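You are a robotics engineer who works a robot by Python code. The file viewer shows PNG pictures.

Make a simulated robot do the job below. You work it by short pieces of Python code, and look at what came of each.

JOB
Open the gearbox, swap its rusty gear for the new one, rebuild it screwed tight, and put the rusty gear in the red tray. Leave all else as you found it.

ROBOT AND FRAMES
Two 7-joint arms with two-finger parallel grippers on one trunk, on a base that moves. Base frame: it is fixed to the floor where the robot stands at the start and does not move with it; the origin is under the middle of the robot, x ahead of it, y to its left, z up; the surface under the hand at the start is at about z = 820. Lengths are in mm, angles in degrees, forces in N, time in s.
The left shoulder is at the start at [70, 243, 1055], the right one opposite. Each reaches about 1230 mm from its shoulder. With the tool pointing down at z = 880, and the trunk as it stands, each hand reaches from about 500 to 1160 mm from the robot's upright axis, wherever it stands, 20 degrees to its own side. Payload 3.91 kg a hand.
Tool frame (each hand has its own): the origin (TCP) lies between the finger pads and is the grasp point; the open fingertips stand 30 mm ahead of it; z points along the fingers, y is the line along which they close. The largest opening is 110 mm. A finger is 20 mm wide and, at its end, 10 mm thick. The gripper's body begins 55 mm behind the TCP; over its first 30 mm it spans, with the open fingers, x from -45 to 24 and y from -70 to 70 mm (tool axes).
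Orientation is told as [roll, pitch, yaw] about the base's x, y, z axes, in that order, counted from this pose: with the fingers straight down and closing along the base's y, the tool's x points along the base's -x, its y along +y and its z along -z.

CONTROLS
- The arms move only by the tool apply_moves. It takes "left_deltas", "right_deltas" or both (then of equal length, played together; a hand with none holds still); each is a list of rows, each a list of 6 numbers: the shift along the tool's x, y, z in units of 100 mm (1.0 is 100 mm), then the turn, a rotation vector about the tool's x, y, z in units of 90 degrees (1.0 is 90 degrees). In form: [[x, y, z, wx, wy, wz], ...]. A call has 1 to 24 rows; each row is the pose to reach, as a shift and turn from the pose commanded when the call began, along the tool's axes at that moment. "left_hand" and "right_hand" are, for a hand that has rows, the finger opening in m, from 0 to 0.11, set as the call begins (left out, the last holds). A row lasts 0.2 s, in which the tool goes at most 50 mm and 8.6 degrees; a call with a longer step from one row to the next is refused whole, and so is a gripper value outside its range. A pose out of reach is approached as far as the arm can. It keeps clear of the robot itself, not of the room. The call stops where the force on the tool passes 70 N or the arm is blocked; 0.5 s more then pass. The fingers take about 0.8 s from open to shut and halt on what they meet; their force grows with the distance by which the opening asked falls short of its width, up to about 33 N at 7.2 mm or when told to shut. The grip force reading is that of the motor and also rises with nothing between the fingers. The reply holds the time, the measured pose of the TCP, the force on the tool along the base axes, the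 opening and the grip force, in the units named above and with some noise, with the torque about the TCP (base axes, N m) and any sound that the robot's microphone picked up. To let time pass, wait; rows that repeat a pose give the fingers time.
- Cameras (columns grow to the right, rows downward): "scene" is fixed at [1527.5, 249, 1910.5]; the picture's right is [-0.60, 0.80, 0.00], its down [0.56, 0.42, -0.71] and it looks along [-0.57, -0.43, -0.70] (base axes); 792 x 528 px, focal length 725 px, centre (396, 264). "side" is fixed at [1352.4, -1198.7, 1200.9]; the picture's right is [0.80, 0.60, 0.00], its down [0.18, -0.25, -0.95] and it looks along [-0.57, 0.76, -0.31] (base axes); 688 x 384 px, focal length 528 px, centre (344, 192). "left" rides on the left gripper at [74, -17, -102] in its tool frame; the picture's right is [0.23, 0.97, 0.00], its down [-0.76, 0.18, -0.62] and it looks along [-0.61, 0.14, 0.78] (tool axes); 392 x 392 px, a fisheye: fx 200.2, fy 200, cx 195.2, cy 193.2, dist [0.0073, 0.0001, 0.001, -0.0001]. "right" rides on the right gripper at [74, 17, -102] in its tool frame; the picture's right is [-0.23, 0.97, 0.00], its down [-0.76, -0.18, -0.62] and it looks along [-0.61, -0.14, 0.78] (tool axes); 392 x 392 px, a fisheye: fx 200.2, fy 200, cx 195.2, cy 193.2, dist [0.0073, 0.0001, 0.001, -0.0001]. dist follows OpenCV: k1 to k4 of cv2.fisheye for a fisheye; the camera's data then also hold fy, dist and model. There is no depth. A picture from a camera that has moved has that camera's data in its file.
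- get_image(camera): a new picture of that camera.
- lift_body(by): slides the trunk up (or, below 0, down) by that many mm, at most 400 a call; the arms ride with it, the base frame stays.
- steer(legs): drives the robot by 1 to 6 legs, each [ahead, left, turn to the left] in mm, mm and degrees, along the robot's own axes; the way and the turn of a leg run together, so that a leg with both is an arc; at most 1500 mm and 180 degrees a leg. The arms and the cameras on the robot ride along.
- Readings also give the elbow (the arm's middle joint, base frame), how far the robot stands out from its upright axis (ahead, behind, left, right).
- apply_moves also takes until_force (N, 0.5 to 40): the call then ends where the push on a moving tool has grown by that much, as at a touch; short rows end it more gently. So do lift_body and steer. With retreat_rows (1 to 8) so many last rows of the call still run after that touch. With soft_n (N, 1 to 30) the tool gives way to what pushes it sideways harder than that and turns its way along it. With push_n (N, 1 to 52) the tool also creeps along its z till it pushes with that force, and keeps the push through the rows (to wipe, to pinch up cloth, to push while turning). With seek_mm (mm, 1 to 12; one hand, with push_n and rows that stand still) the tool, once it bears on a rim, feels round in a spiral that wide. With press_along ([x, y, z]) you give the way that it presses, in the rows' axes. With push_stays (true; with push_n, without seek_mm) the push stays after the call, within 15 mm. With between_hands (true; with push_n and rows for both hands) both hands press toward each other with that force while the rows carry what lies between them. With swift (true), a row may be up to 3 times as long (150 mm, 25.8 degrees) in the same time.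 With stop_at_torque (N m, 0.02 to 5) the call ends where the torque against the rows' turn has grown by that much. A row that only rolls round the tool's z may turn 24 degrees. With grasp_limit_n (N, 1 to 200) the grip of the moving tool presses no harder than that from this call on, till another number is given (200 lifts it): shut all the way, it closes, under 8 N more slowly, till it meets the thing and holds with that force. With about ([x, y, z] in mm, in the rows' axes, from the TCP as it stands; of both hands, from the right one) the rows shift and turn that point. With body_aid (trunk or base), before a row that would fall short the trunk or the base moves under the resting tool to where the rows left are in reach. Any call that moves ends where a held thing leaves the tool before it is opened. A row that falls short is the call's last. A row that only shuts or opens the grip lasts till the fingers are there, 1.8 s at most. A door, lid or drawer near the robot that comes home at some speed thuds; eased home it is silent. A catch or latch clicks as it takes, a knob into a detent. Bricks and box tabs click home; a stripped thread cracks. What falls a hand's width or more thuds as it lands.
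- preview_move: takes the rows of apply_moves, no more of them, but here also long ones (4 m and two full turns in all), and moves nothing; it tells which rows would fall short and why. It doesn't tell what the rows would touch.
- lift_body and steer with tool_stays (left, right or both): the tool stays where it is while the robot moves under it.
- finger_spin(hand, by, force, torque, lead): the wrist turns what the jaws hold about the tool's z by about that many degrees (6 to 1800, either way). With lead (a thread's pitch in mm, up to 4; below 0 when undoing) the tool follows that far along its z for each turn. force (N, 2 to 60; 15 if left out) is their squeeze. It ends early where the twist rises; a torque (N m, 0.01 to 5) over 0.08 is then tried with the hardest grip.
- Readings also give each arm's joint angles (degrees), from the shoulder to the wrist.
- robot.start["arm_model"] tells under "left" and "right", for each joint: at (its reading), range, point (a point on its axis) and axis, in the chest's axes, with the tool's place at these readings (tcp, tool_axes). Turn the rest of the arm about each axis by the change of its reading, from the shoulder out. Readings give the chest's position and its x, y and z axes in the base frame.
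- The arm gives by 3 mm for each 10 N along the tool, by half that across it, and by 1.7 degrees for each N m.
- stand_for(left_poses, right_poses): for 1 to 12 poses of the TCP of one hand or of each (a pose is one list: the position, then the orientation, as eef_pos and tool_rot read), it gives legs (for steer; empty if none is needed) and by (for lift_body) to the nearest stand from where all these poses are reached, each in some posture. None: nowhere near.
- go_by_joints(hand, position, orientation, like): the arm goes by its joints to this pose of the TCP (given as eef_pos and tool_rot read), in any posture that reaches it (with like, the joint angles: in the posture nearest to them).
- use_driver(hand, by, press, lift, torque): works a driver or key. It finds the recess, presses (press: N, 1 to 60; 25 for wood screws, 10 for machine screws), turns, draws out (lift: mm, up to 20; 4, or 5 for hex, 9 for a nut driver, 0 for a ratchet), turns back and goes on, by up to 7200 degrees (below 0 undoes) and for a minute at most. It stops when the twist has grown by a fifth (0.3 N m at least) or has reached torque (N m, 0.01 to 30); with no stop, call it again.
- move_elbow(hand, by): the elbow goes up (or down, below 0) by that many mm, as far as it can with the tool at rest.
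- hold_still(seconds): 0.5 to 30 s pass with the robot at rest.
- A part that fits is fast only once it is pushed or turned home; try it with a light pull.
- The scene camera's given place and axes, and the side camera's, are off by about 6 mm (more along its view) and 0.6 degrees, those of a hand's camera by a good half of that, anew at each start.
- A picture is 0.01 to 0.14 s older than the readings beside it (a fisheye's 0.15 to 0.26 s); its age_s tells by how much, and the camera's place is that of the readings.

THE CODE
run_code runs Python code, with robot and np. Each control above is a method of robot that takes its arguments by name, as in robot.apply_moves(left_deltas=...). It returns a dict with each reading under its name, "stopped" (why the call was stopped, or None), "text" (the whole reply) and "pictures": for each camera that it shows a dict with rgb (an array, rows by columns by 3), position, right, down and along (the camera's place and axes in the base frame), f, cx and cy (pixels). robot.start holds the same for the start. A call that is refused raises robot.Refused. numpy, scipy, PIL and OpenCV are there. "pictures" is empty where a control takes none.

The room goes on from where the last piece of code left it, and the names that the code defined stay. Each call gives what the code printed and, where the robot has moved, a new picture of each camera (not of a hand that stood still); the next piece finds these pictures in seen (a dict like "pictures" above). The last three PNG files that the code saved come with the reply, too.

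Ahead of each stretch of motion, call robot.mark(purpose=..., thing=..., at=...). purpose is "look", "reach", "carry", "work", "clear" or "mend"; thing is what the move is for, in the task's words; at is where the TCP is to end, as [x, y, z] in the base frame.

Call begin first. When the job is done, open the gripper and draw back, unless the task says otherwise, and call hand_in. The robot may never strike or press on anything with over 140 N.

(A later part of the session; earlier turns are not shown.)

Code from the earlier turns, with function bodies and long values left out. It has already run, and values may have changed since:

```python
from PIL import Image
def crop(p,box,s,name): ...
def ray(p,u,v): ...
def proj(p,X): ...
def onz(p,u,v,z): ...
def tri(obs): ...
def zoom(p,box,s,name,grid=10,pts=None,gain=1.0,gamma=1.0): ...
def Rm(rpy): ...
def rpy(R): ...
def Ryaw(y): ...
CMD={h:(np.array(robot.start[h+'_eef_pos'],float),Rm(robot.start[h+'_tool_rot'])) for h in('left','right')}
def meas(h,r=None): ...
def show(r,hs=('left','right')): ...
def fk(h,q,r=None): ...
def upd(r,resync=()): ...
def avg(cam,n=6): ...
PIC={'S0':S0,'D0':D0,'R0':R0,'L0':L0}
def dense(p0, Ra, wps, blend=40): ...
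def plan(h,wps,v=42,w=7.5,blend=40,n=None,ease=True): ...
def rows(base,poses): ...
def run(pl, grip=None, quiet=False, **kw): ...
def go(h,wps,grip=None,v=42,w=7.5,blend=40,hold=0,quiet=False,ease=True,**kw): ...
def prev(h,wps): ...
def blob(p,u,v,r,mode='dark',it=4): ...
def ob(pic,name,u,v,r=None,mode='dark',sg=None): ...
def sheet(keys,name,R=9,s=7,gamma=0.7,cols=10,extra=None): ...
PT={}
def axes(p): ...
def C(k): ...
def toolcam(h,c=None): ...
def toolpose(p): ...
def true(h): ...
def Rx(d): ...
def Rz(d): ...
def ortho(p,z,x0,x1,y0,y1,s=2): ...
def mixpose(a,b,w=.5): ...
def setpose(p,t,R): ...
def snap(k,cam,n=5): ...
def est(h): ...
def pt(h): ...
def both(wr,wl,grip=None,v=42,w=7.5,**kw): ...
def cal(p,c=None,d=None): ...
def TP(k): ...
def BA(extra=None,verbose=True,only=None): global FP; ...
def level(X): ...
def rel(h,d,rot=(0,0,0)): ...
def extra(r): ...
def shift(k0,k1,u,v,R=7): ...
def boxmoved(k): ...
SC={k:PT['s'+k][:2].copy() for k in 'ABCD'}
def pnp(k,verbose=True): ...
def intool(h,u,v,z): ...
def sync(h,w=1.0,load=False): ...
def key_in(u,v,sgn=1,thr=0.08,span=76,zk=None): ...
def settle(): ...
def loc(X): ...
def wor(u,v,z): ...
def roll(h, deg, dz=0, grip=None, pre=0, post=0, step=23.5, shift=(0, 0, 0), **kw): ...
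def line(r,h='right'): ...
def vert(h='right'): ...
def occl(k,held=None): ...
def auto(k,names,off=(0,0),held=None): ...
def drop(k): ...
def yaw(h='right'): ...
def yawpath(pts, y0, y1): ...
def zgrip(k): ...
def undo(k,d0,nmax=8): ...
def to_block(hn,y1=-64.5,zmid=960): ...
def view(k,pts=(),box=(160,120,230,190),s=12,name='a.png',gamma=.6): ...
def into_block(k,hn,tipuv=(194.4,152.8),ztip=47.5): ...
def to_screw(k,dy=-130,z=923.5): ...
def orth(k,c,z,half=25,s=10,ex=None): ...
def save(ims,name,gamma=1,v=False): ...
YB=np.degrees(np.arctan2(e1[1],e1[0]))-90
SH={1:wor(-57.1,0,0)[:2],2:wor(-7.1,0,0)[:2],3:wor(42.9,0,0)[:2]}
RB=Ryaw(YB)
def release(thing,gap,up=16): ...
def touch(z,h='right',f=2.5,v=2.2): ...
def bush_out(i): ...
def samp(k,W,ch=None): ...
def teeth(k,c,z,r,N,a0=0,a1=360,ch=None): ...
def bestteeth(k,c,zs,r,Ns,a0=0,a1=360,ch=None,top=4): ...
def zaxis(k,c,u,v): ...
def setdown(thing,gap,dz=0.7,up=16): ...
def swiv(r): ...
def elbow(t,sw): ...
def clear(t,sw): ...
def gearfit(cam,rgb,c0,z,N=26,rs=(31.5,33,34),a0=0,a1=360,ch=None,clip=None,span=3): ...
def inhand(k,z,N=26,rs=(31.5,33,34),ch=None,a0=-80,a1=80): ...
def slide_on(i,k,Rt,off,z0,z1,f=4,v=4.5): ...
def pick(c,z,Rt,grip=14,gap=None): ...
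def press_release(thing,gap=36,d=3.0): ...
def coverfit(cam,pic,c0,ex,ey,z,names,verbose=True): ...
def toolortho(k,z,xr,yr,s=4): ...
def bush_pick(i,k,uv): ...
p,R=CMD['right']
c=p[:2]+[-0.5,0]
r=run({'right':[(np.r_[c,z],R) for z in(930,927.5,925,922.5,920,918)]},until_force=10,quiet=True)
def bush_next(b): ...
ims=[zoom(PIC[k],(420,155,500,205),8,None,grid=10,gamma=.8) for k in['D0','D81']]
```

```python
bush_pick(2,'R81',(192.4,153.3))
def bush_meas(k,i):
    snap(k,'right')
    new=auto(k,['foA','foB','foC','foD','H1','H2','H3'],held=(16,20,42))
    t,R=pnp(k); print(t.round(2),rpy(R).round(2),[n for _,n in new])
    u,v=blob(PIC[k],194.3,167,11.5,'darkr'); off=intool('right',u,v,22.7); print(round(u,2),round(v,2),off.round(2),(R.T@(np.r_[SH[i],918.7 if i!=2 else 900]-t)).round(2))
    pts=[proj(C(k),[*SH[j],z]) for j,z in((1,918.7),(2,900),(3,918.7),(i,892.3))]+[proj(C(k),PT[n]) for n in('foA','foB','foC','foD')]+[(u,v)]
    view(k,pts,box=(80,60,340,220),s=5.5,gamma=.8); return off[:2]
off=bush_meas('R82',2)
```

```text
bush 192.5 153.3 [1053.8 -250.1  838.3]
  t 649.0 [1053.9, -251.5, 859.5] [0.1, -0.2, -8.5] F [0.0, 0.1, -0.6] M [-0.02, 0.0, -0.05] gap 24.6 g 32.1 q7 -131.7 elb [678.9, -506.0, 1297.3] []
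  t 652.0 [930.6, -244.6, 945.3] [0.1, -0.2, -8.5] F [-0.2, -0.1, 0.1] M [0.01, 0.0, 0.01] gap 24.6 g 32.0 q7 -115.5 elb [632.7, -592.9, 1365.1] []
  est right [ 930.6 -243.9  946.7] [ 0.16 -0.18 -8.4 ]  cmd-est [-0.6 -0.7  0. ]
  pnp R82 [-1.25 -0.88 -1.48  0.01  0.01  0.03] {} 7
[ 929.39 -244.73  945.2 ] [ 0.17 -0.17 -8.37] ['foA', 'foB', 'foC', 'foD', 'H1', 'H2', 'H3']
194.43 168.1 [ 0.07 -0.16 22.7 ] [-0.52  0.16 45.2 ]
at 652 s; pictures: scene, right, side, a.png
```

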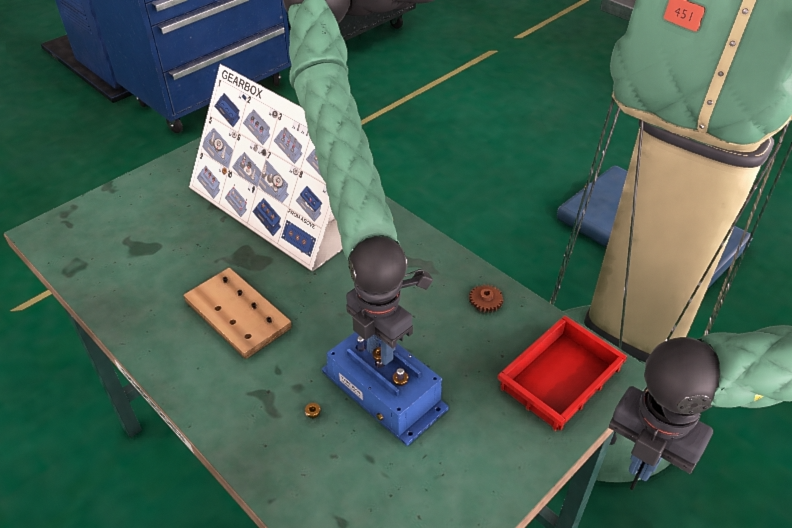

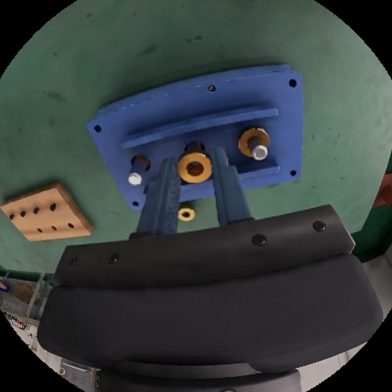

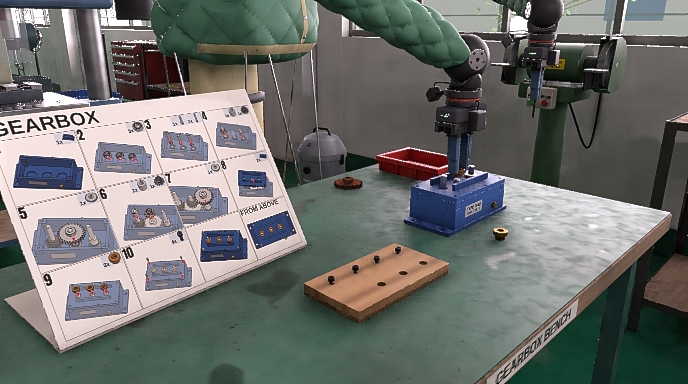

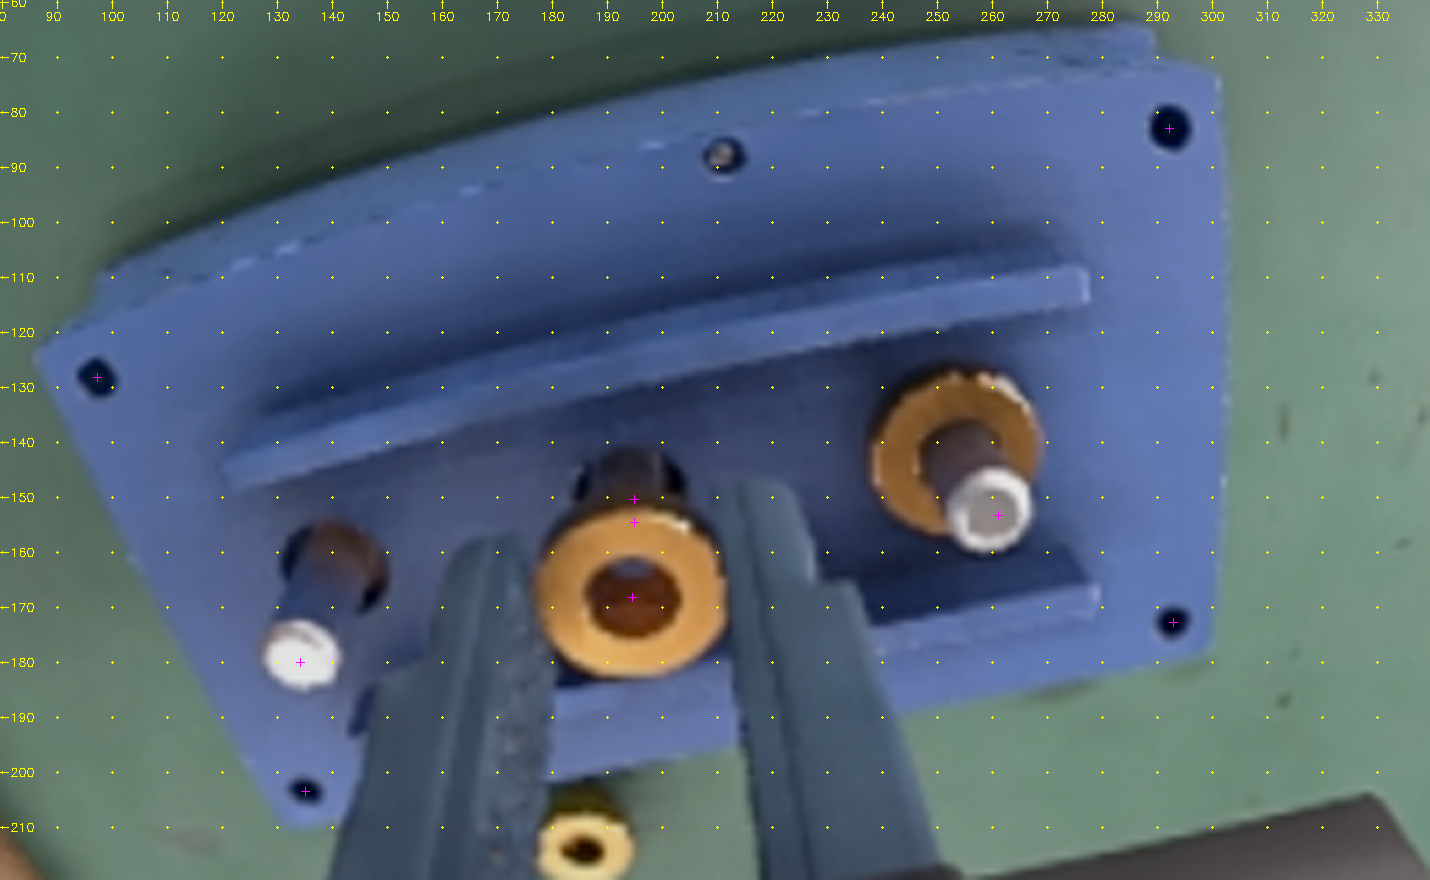

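```python
r=slide_on(2,'R82',RB,[-0.1,0.0],941.5,917,f=9,v=3)
snap('R83','right'); view('R83',[],box=(130,100,260,210),s=7,gamma=.8)
```

```text
t 654.9 [930.1, -244.9, 923.4] [-0.3, 0.3, -8.0] F [-2.0, -0.8, 2.0] M [-0.02, 0.05, -0.02] gap 24.6 g 32.6 q7 -116.4 elb [639.7, -585.4, 1353.1] ["stopped in row 11 (right hand): the force on the tool changed by as much as was asked; the commanded pose now lies on the row's line, as far along as the tool got"]
  est right [ 930.5 -245.   923.3] [-0.29  0.28 -7.95]  cmd-est [-0.5  0.5 -1.2]
at 655 s; pictures: scene, right, side, a.png
```

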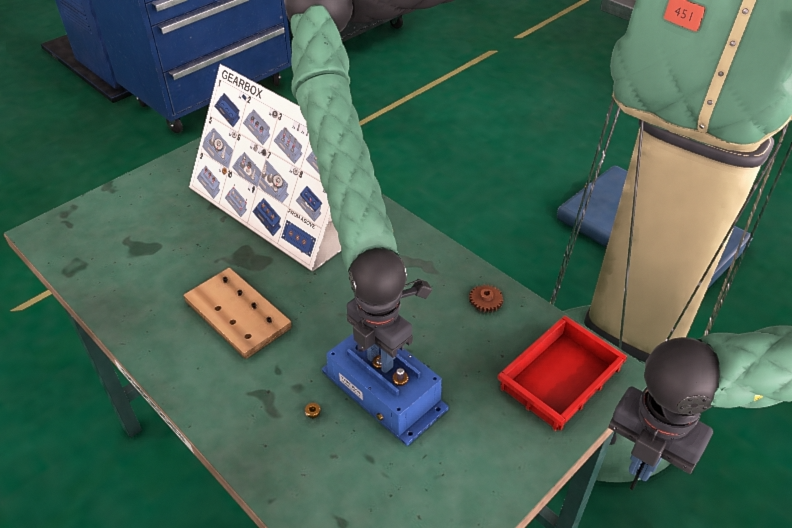

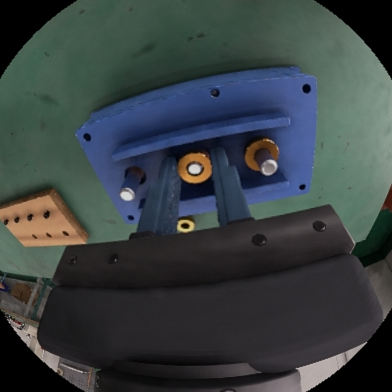

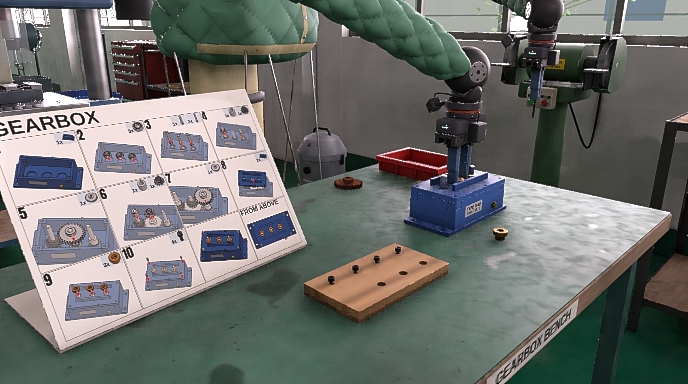

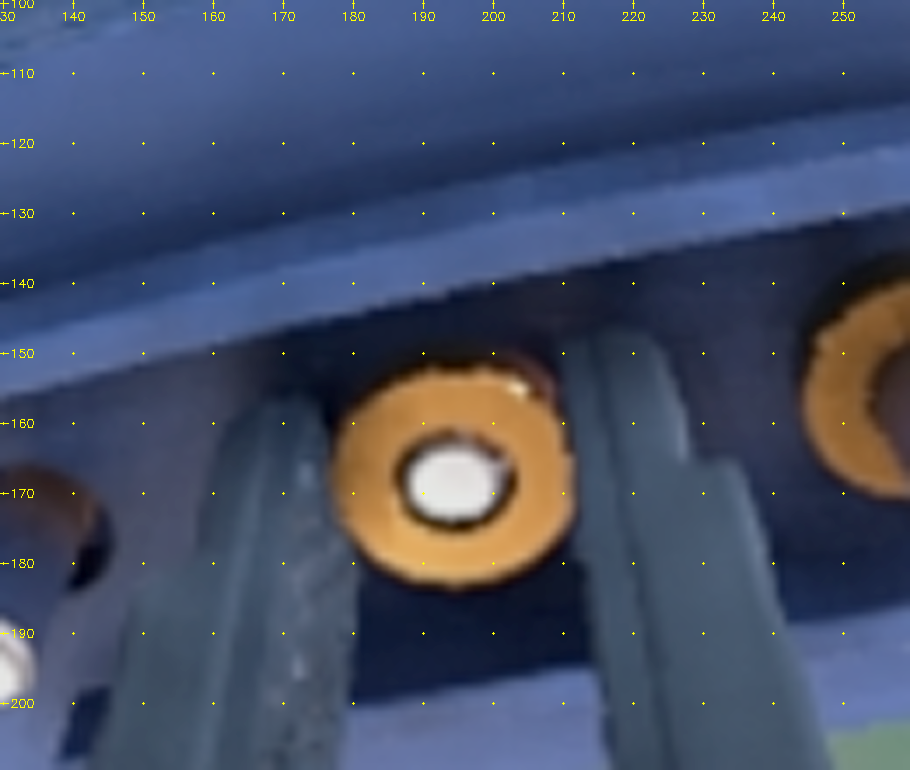

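```python
bush_next((1046.6,-304.3))
snap('R84','right'); view('R84',[proj(C('R84'),[1046.6,-304.3,838.3])],box=(140,100,250,200),s=7,gamma=.8)
snap('D84','side',8)
ims=[zoom(PIC[k],(420,155,500,205),8,None,grid=10,gamma=.8) for k in['D0','D84']]
Image.fromarray(np.hstack(ims)).save('b.png')
```

```text
t 658.6 [1050.2, -303.5, 884.0] [-0.3, -0.2, -7.9] F [0.2, -0.1, -0.1] M [0.0, 0.01, -0.01] gap 36.7 g 0.1 q7 -134.2 elb [662.4, -540.8, 1312.1] []
  est right [1049.6 -302.5  884.9] [-0.25 -0.23 -7.87]  cmd-est [-3.  -1.8 -2.9]
at 659 s; pictures: scene, right, side, a.png, b.png
```

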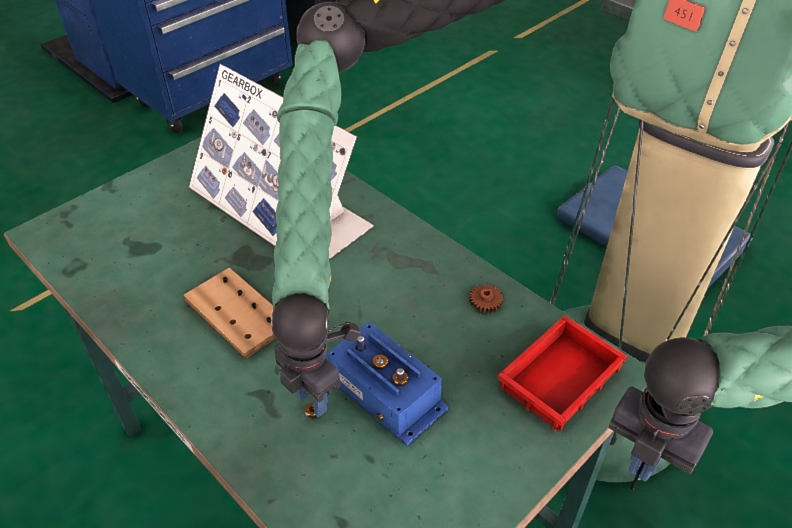

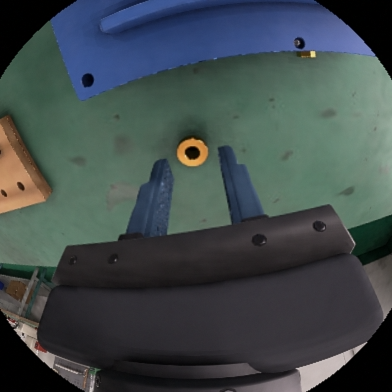

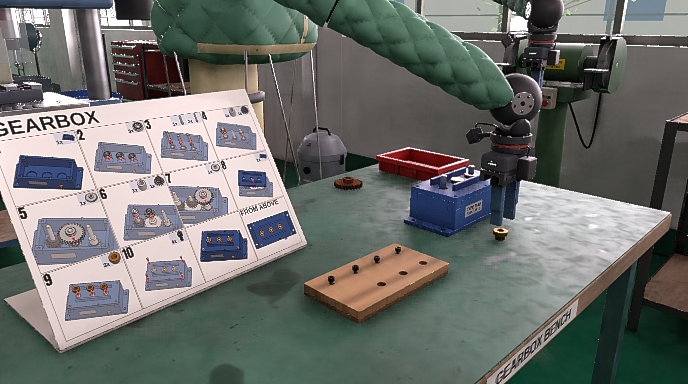

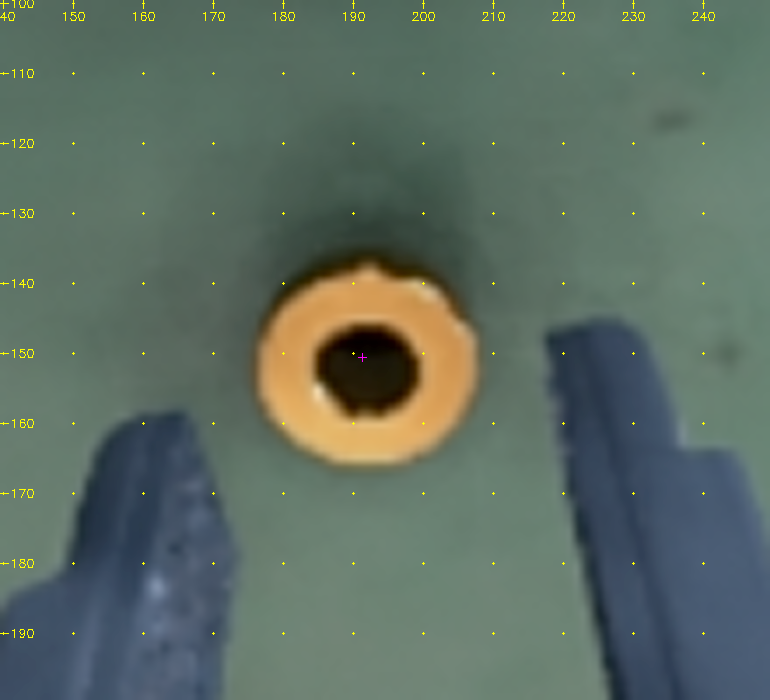

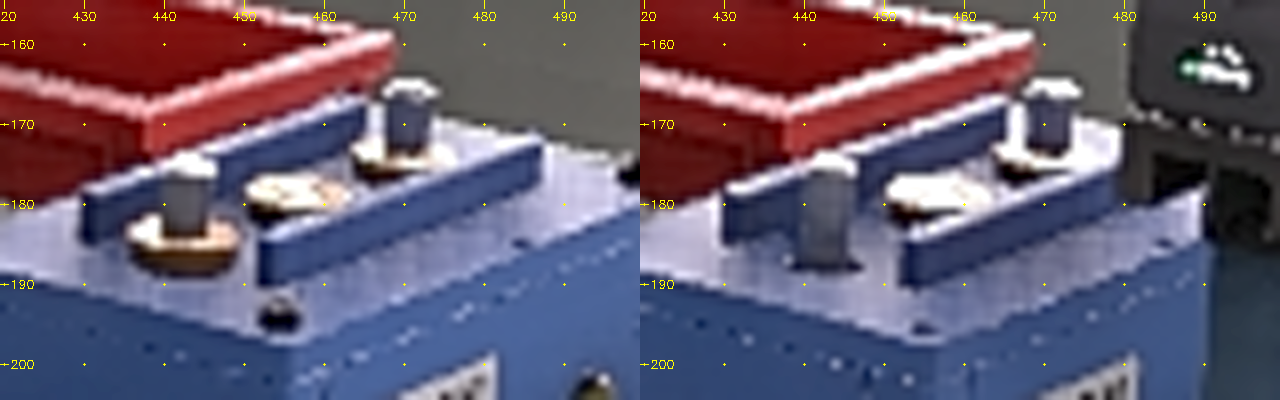

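```python
bush_pick(1,'R84',(192,152.4))
off=bush_meas('R85',1)
```

```text
bush 192.0 152.3 [1048.4 -304.3  838.3]
  t 661.4 [1046.9, -305.6, 859.0] [0.1, 0.4, -7.9] F [0.1, 1.0, 0.2] M [-0.02, 0.0, 0.01] gap 24.6 g 32.7 q7 -135.6 elb [661.3, -534.5, 1298.0] []
  t 663.9 [921.0, -296.0, 964.2] [0.1, 0.4, -7.9] F [-0.4, 0.0, -0.5] M [0.02, -0.01, -0.01] gap 24.6 g 32.2 q7 -119.8 elb [603.8, -632.7, 1378.0] []
  est right [ 921.8 -296.   964.3] [ 0.09  0.4  -7.87]  cmd-est [1.3 1.9 1.1]
  pnp R85 [-0.69 -0.86 -0.2  -0.01  0.    0.02] {} 6
[ 921.09 -296.84  964.13] [ 0.08  0.4  -7.86] ['foA', 'foC', 'foD', 'H1', 'H2', 'H3']
195.12 170.26 [-1.85 -0.1  22.7 ] [-1.93  2.98 45.42]
at 664 s; pictures: scene, right, side, a.png
```

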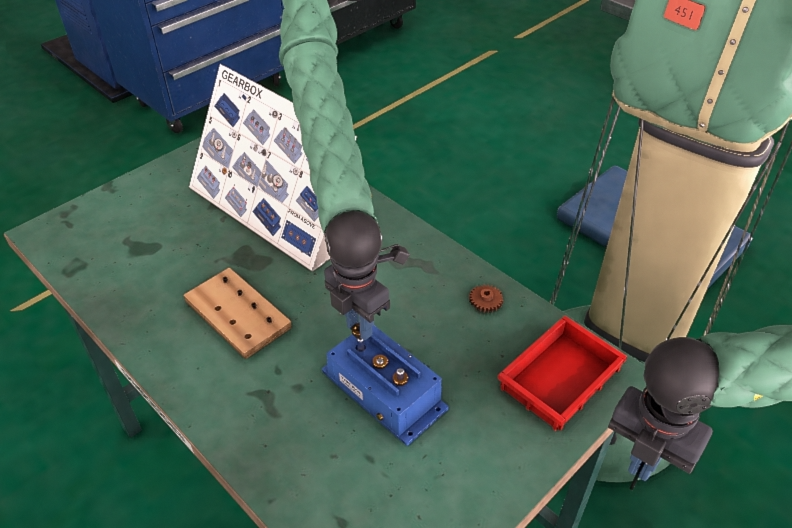

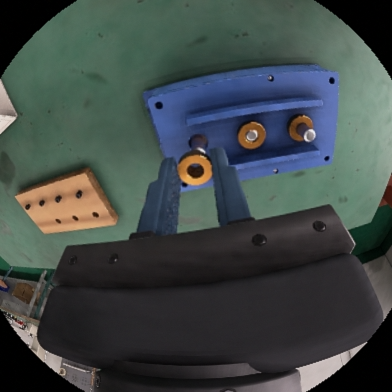

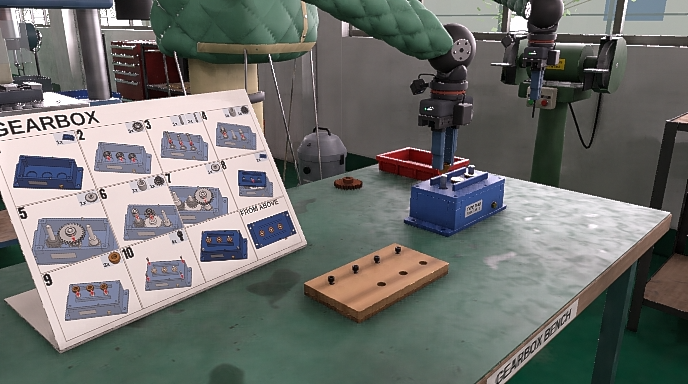

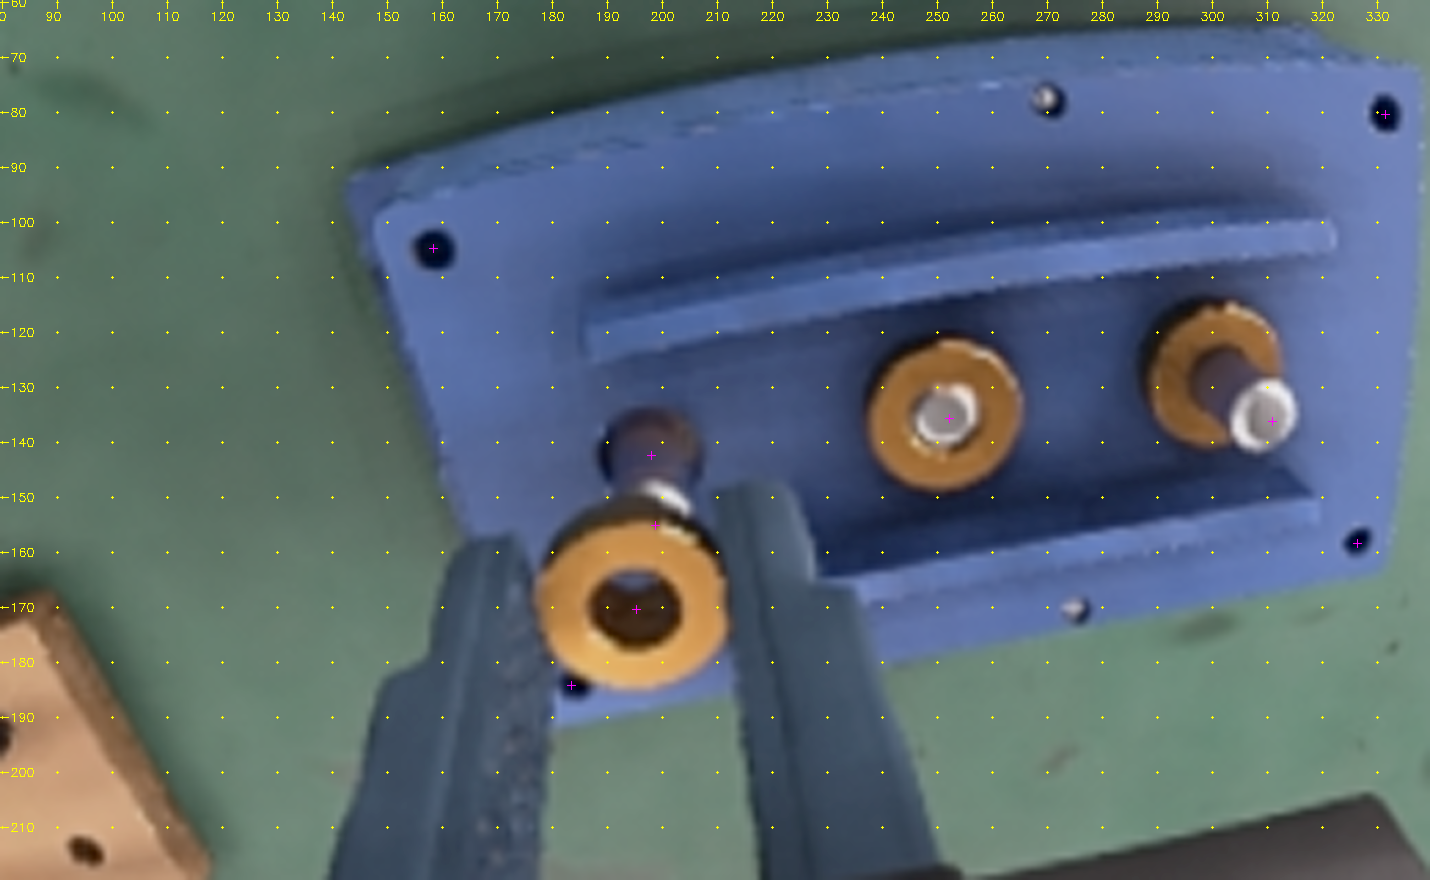

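```python
r=slide_on(1,'R85',RB,[-1.3,-0.1],959.5,916,f=8,v=4)
snap('R86','right'); view('R86',[],box=(130,100,260,210),s=7,gamma=.8)
```

```text
t 667.0 [921.4, -292.2, 932.2] [0.0, -0.2, -8.4] F [1.0, -1.1, 1.6] M [0.0, -0.04, 0.01] gap 24.6 g 32.0 q7 -118.7 elb [611.7, -621.1, 1357.5] ["stopped in row 13 (right hand): the force on the tool changed by as much as was asked; the commanded pose now lies on the row's line, as far along as the tool got"]
  est right [ 922.  -292.3  932.4] [ 0.05 -0.21 -8.41]  cmd-est [-0.2 -1.5 -1.1]
at 667 s; pictures: scene, right, side, a.png
```

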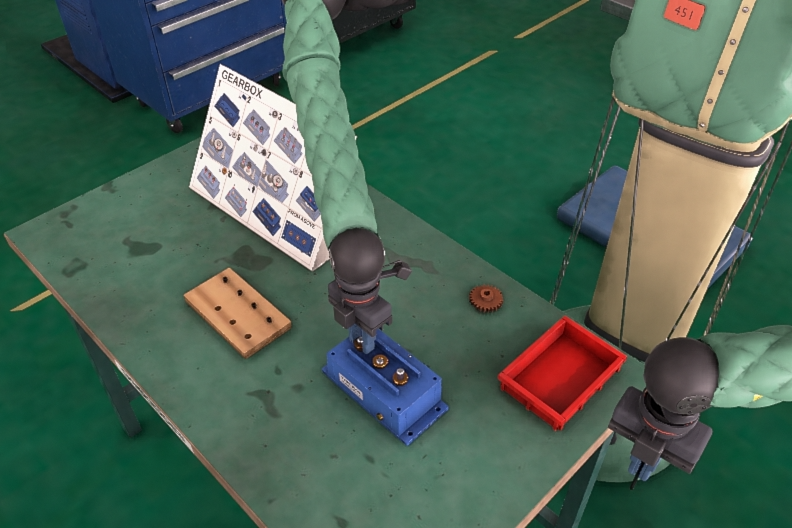

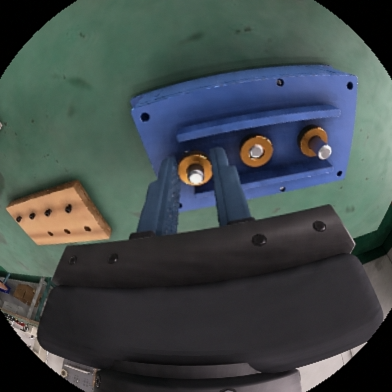

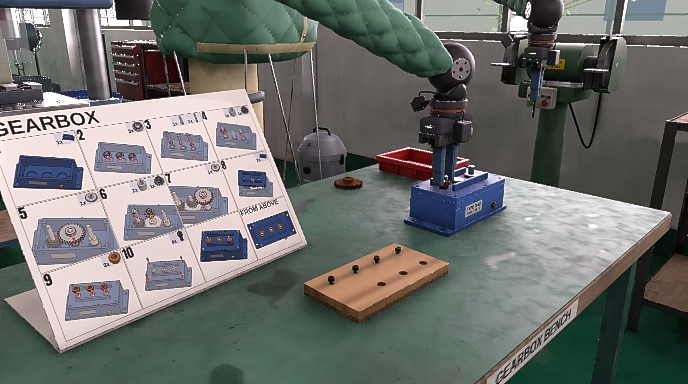

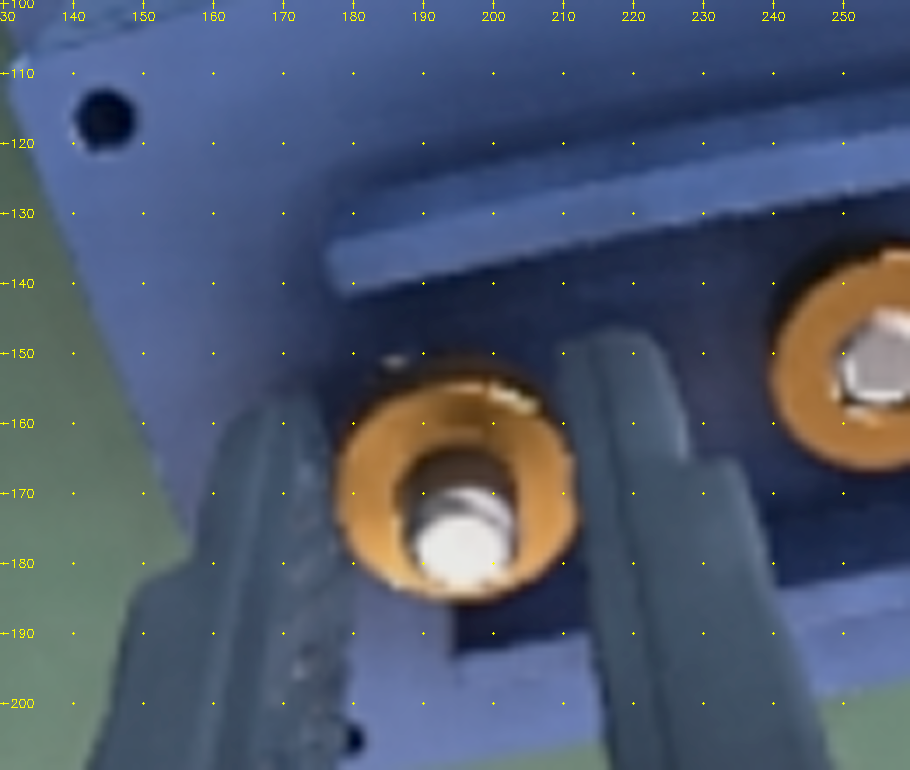

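```python
new=auto('R86',['foA','foB','foC','foD','H1','H2','H3'],held=(16,20,42)); t,R=pnp('R86'); print(t.round(2),rpy(R).round(2),new)
a=intool('right',195.1,170.3,21.3); print(a.round(2),(t+R@a).round(2),(t+R@(a+[0,0,18])).round(2),SH[1])
a=intool('right',195.7,178.5,t[2]-918.7); print('shaft',(t+R@a).round(2))
a=intool('right',256.0,152.6,t[2]-900); print('shaft2',(t+R@a).round(2),SH[2])
im=np.hstack([orth('R85',SH[1],892.3,half=16,s=14),orth('R82',SH[1],892.3,half=16,s=14),orth('R78',SH[1],892.3,half=16,s=14)])
Image.fromarray(np.clip(255*(im/255.)**.6,0,255).astype(np.uint8)).save('a.png')
```

```text
pnp R86 [-0.03 -0.18 -1.54  0.1  -0.01  0.08] {} 6
[ 922.   -292.48  930.89] [ 0.14 -0.2  -8.32] [('R86', 'foA'), ('R86', 'foC'), ('R86', 'foD'), ('R86', 'H1'), ('R86', 'H2'), ('R86', 'H3')]
[-1.03  0.07 21.3 ] [ 923.11 -292.52  909.59] [ 923.18 -292.48  891.59] [ 923.10100437 -294.04517968]
shaft [ 924.08 -292.57  918.71]
shaft2 [ 930.49 -245.68  900.12] [ 930.08085431 -244.53475962]
at 667 s; pictures: a.png
```

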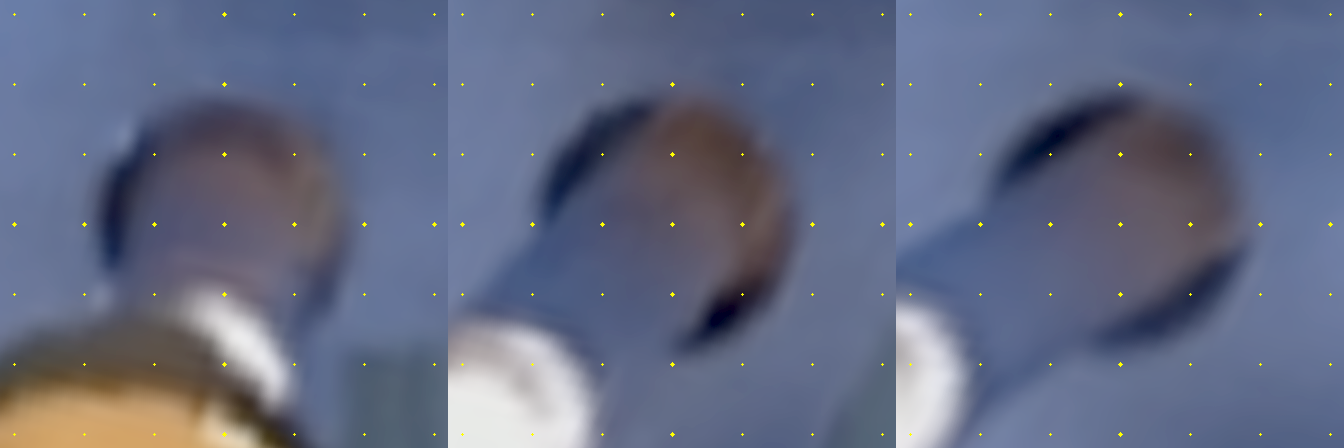

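```python
CMD['right']=(t,R); c=t[:2]+[0.0,-1.7]
robot.mark(purpose='work',thing='bushing',at=[*c,922])
r=run({'right':[(np.r_[t[:2]*.3+c*.7,931.2],RB)]+[(np.r_[c,z],RB) for z in(930.5,928.5,926,923.5,921,918.5,916.5)]},until_force=9,quiet=True); line(r); pt('right')
snap('R87','right'); view('R87',[],box=(130,100,260,210),s=7,gamma=.8)
```

```text
t 669.2 [922.6, -292.3, 921.6] [-0.2, 0.1, -7.9] F [-0.1, -0.8, 1.6] M [-0.02, -0.03, 0.01] gap 24.6 g 31.5 q7 -119.4 elb [609.6, -623.0, 1352.3] ["stopped in row 8 (right hand): the force on the tool changed by as much as was asked; the commanded pose now lies on the row's line, as far along as the tool got"]
  est right [ 922.7 -293.1  922.2] [-0.16  0.07 -7.91]  cmd-est [-0.1  0.8 -0.6]
at 669 s; pictures: scene, right, side, a.png
```

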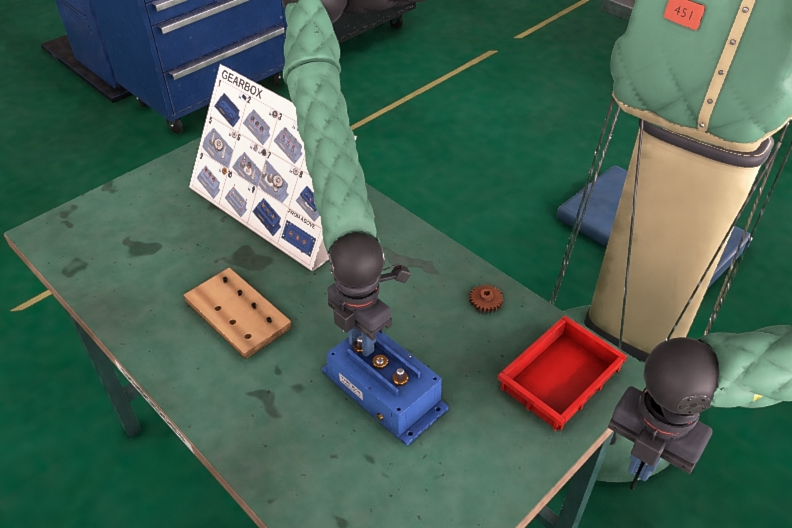

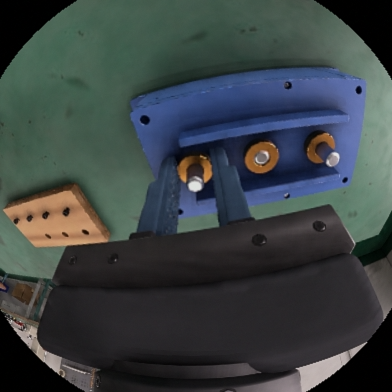

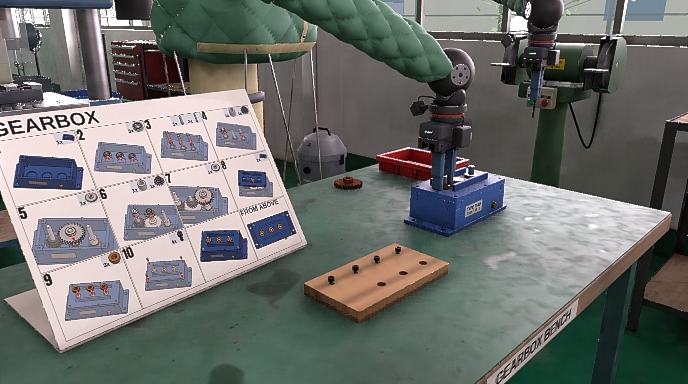

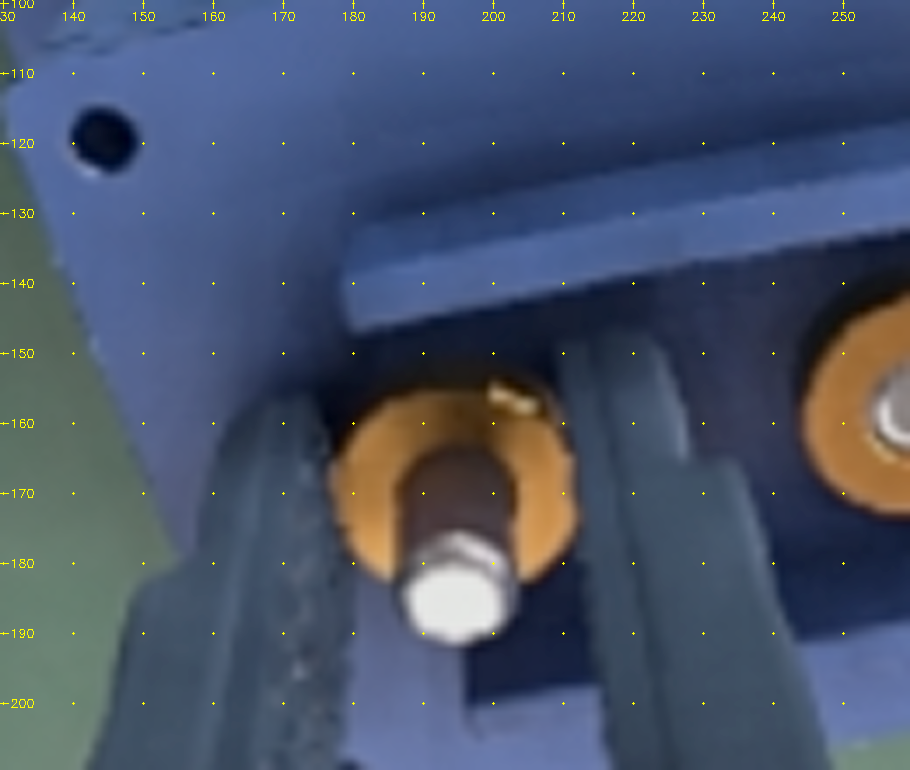

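```python
p,R=CMD['right']; p=np.r_[est('right')[0][:2],922.3]; CMD['right']=(np.r_[p[:2],921.8],R)
robot.mark(purpose='clear',thing='bushing',at=list(p+[0,0,16]))
run({'right':[(p,RB),(p+[0,0,1.5],RB),(p+[0,0,14],RB)]},{'right':37},quiet=True)
b=PT['h4'][:2]; c=p[:2]; YP=-4
robot.mark(purpose='reach',thing='gearbox screw',at=[*b,873.5])
w=[(np.r_[c,962],RB,10)]+yawpath([(np.r_[c+(b-c)*.45,958],.5),(np.r_[b,925],.95),(np.r_[b,887],1)],YB,YP)
ps=plan('right',w)
k=next(i for i,q in enumerate(ps) if q[0][2]>953)+1
run({'right':ps[:k]},quiet=True) if False else None
r=run({'right':ps},{'right':22},quiet=True); r=settle(); line(r); pt('right')
snap('R88','right'); view('R88',[proj(C('R88'),[*b,848.2]),proj(C('R88'),[*b,838.2])],box=(150,120,240,200),s=10,gamma=.7)
snap('D88','side',8)
ims=[zoom(PIC[k],(420,155,500,205),8,None,grid=10,gamma=.8) for k in['D0','D88']]
Image.fromarray(np.hstack(ims)).save('b.png')
```

```text
t 673.1 [948.3, -505.6, 886.7] [0.0, -0.3, -4.0] F [0.9, 0.4, 0.6] M [-0.02, 0.04, 0.01] gap 21.4 g 0.1 q7 -145.9 elb [544.0, -686.2, 1342.3] []
  est right [ 948.  -505.6  886.5] [ 0.02 -0.24 -3.97]  cmd-est [0.8 1.2 0.5]
at 673 s; pictures: scene, right, side, a.png, b.png
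```

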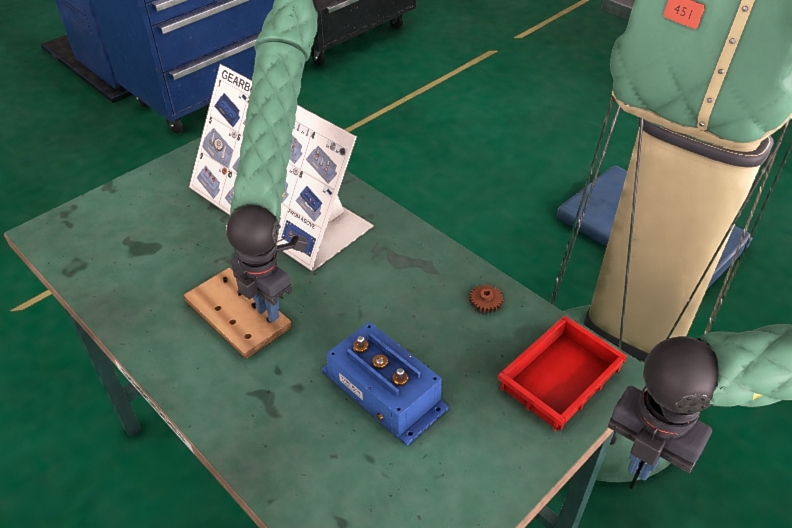

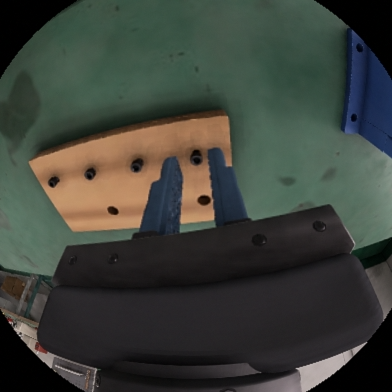

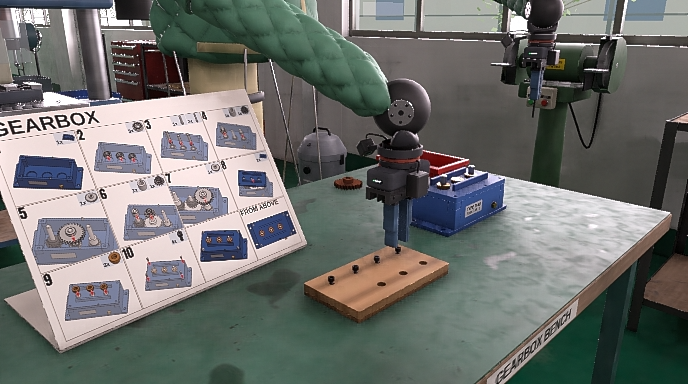

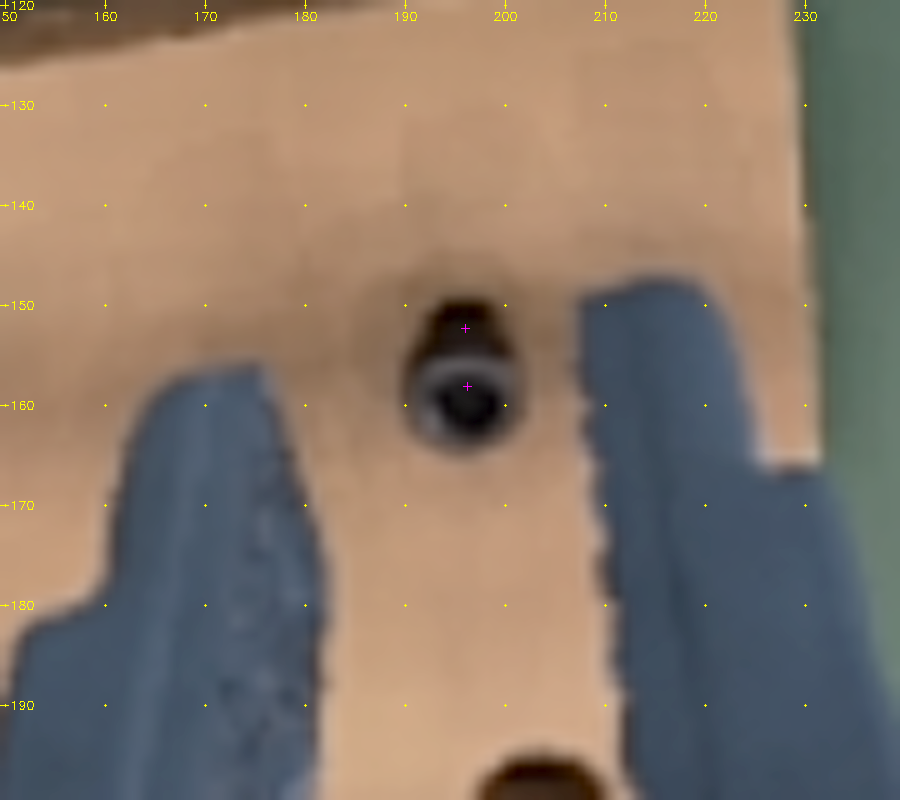

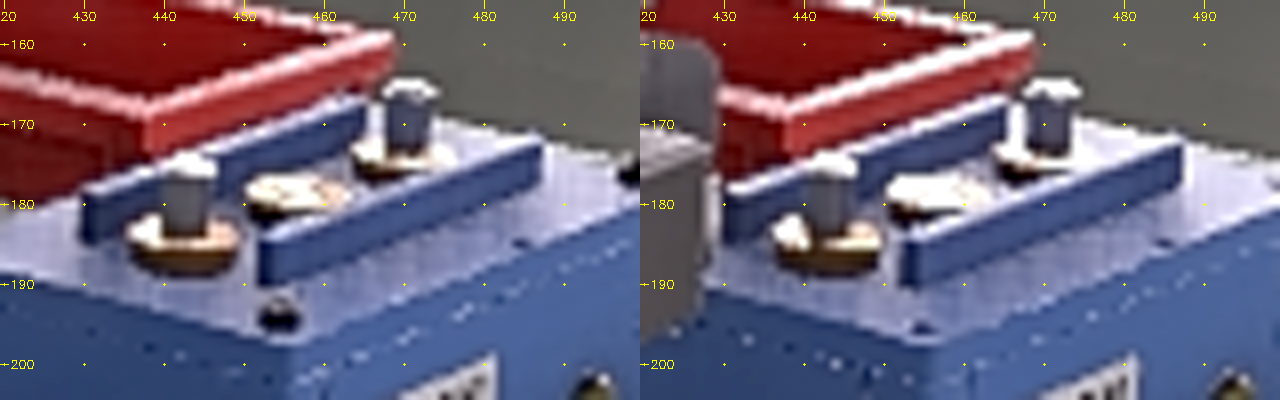

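```python
def screw_pick(k,uv,names=('H1','H2','H3','fA','fB')):
    new=auto(k,list(names)); t,R=pnp(k) if len(new)>=2 else TP(k)
    X=onz(C(k),*uv,848.2); print('head',X.round(2),t.round(2),[n for _,n in new])
    CMD['right']=(t,R); Rt=Ryaw(rpy(R)[2])
    r=run({'right':[(np.r_[X[:2],z],Rt) for z in(t[2]-5,877,874.5,873.2)]},quiet=True)
    r=run({'right':[CMD['right']]*2},{'right':5},quiet=True); line(r); pt('right')
def screw_carry(s,y1):
    p,R=CMD['right']; y0=yaw(); tg=np.r_[SC[s],892.3+47.5+6]; c=p[:2]; d=tg[:2]-c; L=np.linalg.norm(d)
    robot.mark(purpose='carry',thing='gearbox screw',at=[*SC[s],929.5])
    zm=975 if s in'CD' else 962
    w=[(p+[0,0,24],R,6)]+yawpath([(np.r_[c+d*.3,zm-8],.3),(np.r_[c+d*(1-min(.4,170/L)),zm],.65),(tg+[0,0,zm-tg[2]-3],.97,14),(tg,1)],y0,y1)
    ps=plan('right',w,w=8.3); ps=ps[:-1]+[(tg+[0,0,3],ps[-1][1]),ps[-1]]
    r=run({'right':ps},quiet=True); r=settle(); line(r); pt('right')
screw_pick('R88',(196.0,159.6))
screw_carry('B',22)
snap('R89','right'); view('R89',[proj(C('R89'),PT['foB']),(194.4,152.8)],box=(160,125,230,190),s=12,gamma=.6)
```

```text
pnp R88 [-0.71 -0.   -0.98 -0.03  0.02  0.05] {} 2
head [ 948.8  -504.85  848.2 ] [ 947.32 -505.63  885.53] ['H1', 'fB']
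  t 675.5 [949.3, -504.5, 874.7] [0.1, 0.1, -4.0] F [0.1, 0.3, 0.1] M [0.03, 0.04, 0.02] gap 7.9 g 12.9 q7 -146.5 elb [548.6, -681.5, 1331.6] []
  est right [ 948.5 -504.2  874.6] [ 0.12  0.12 -4.02]  cmd-est [ 0.3 -0.6 -1.4]
  t 678.1 [965.3, -324.1, 947.9] [0.1, -0.2, 21.9] F [0.1, -0.7, 0.5] M [0.0, -0.01, 0.01] gap 8.0 g 13.2 q7 -155.9 elb [613.4, -621.4, 1368.0] []
  est right [ 964.6 -323.5  947.9] [ 0.11 -0.15 21.89]  cmd-est [-1.6 -2.  -2.1]
at 678 s; pictures: scene, right, side, a.png
```

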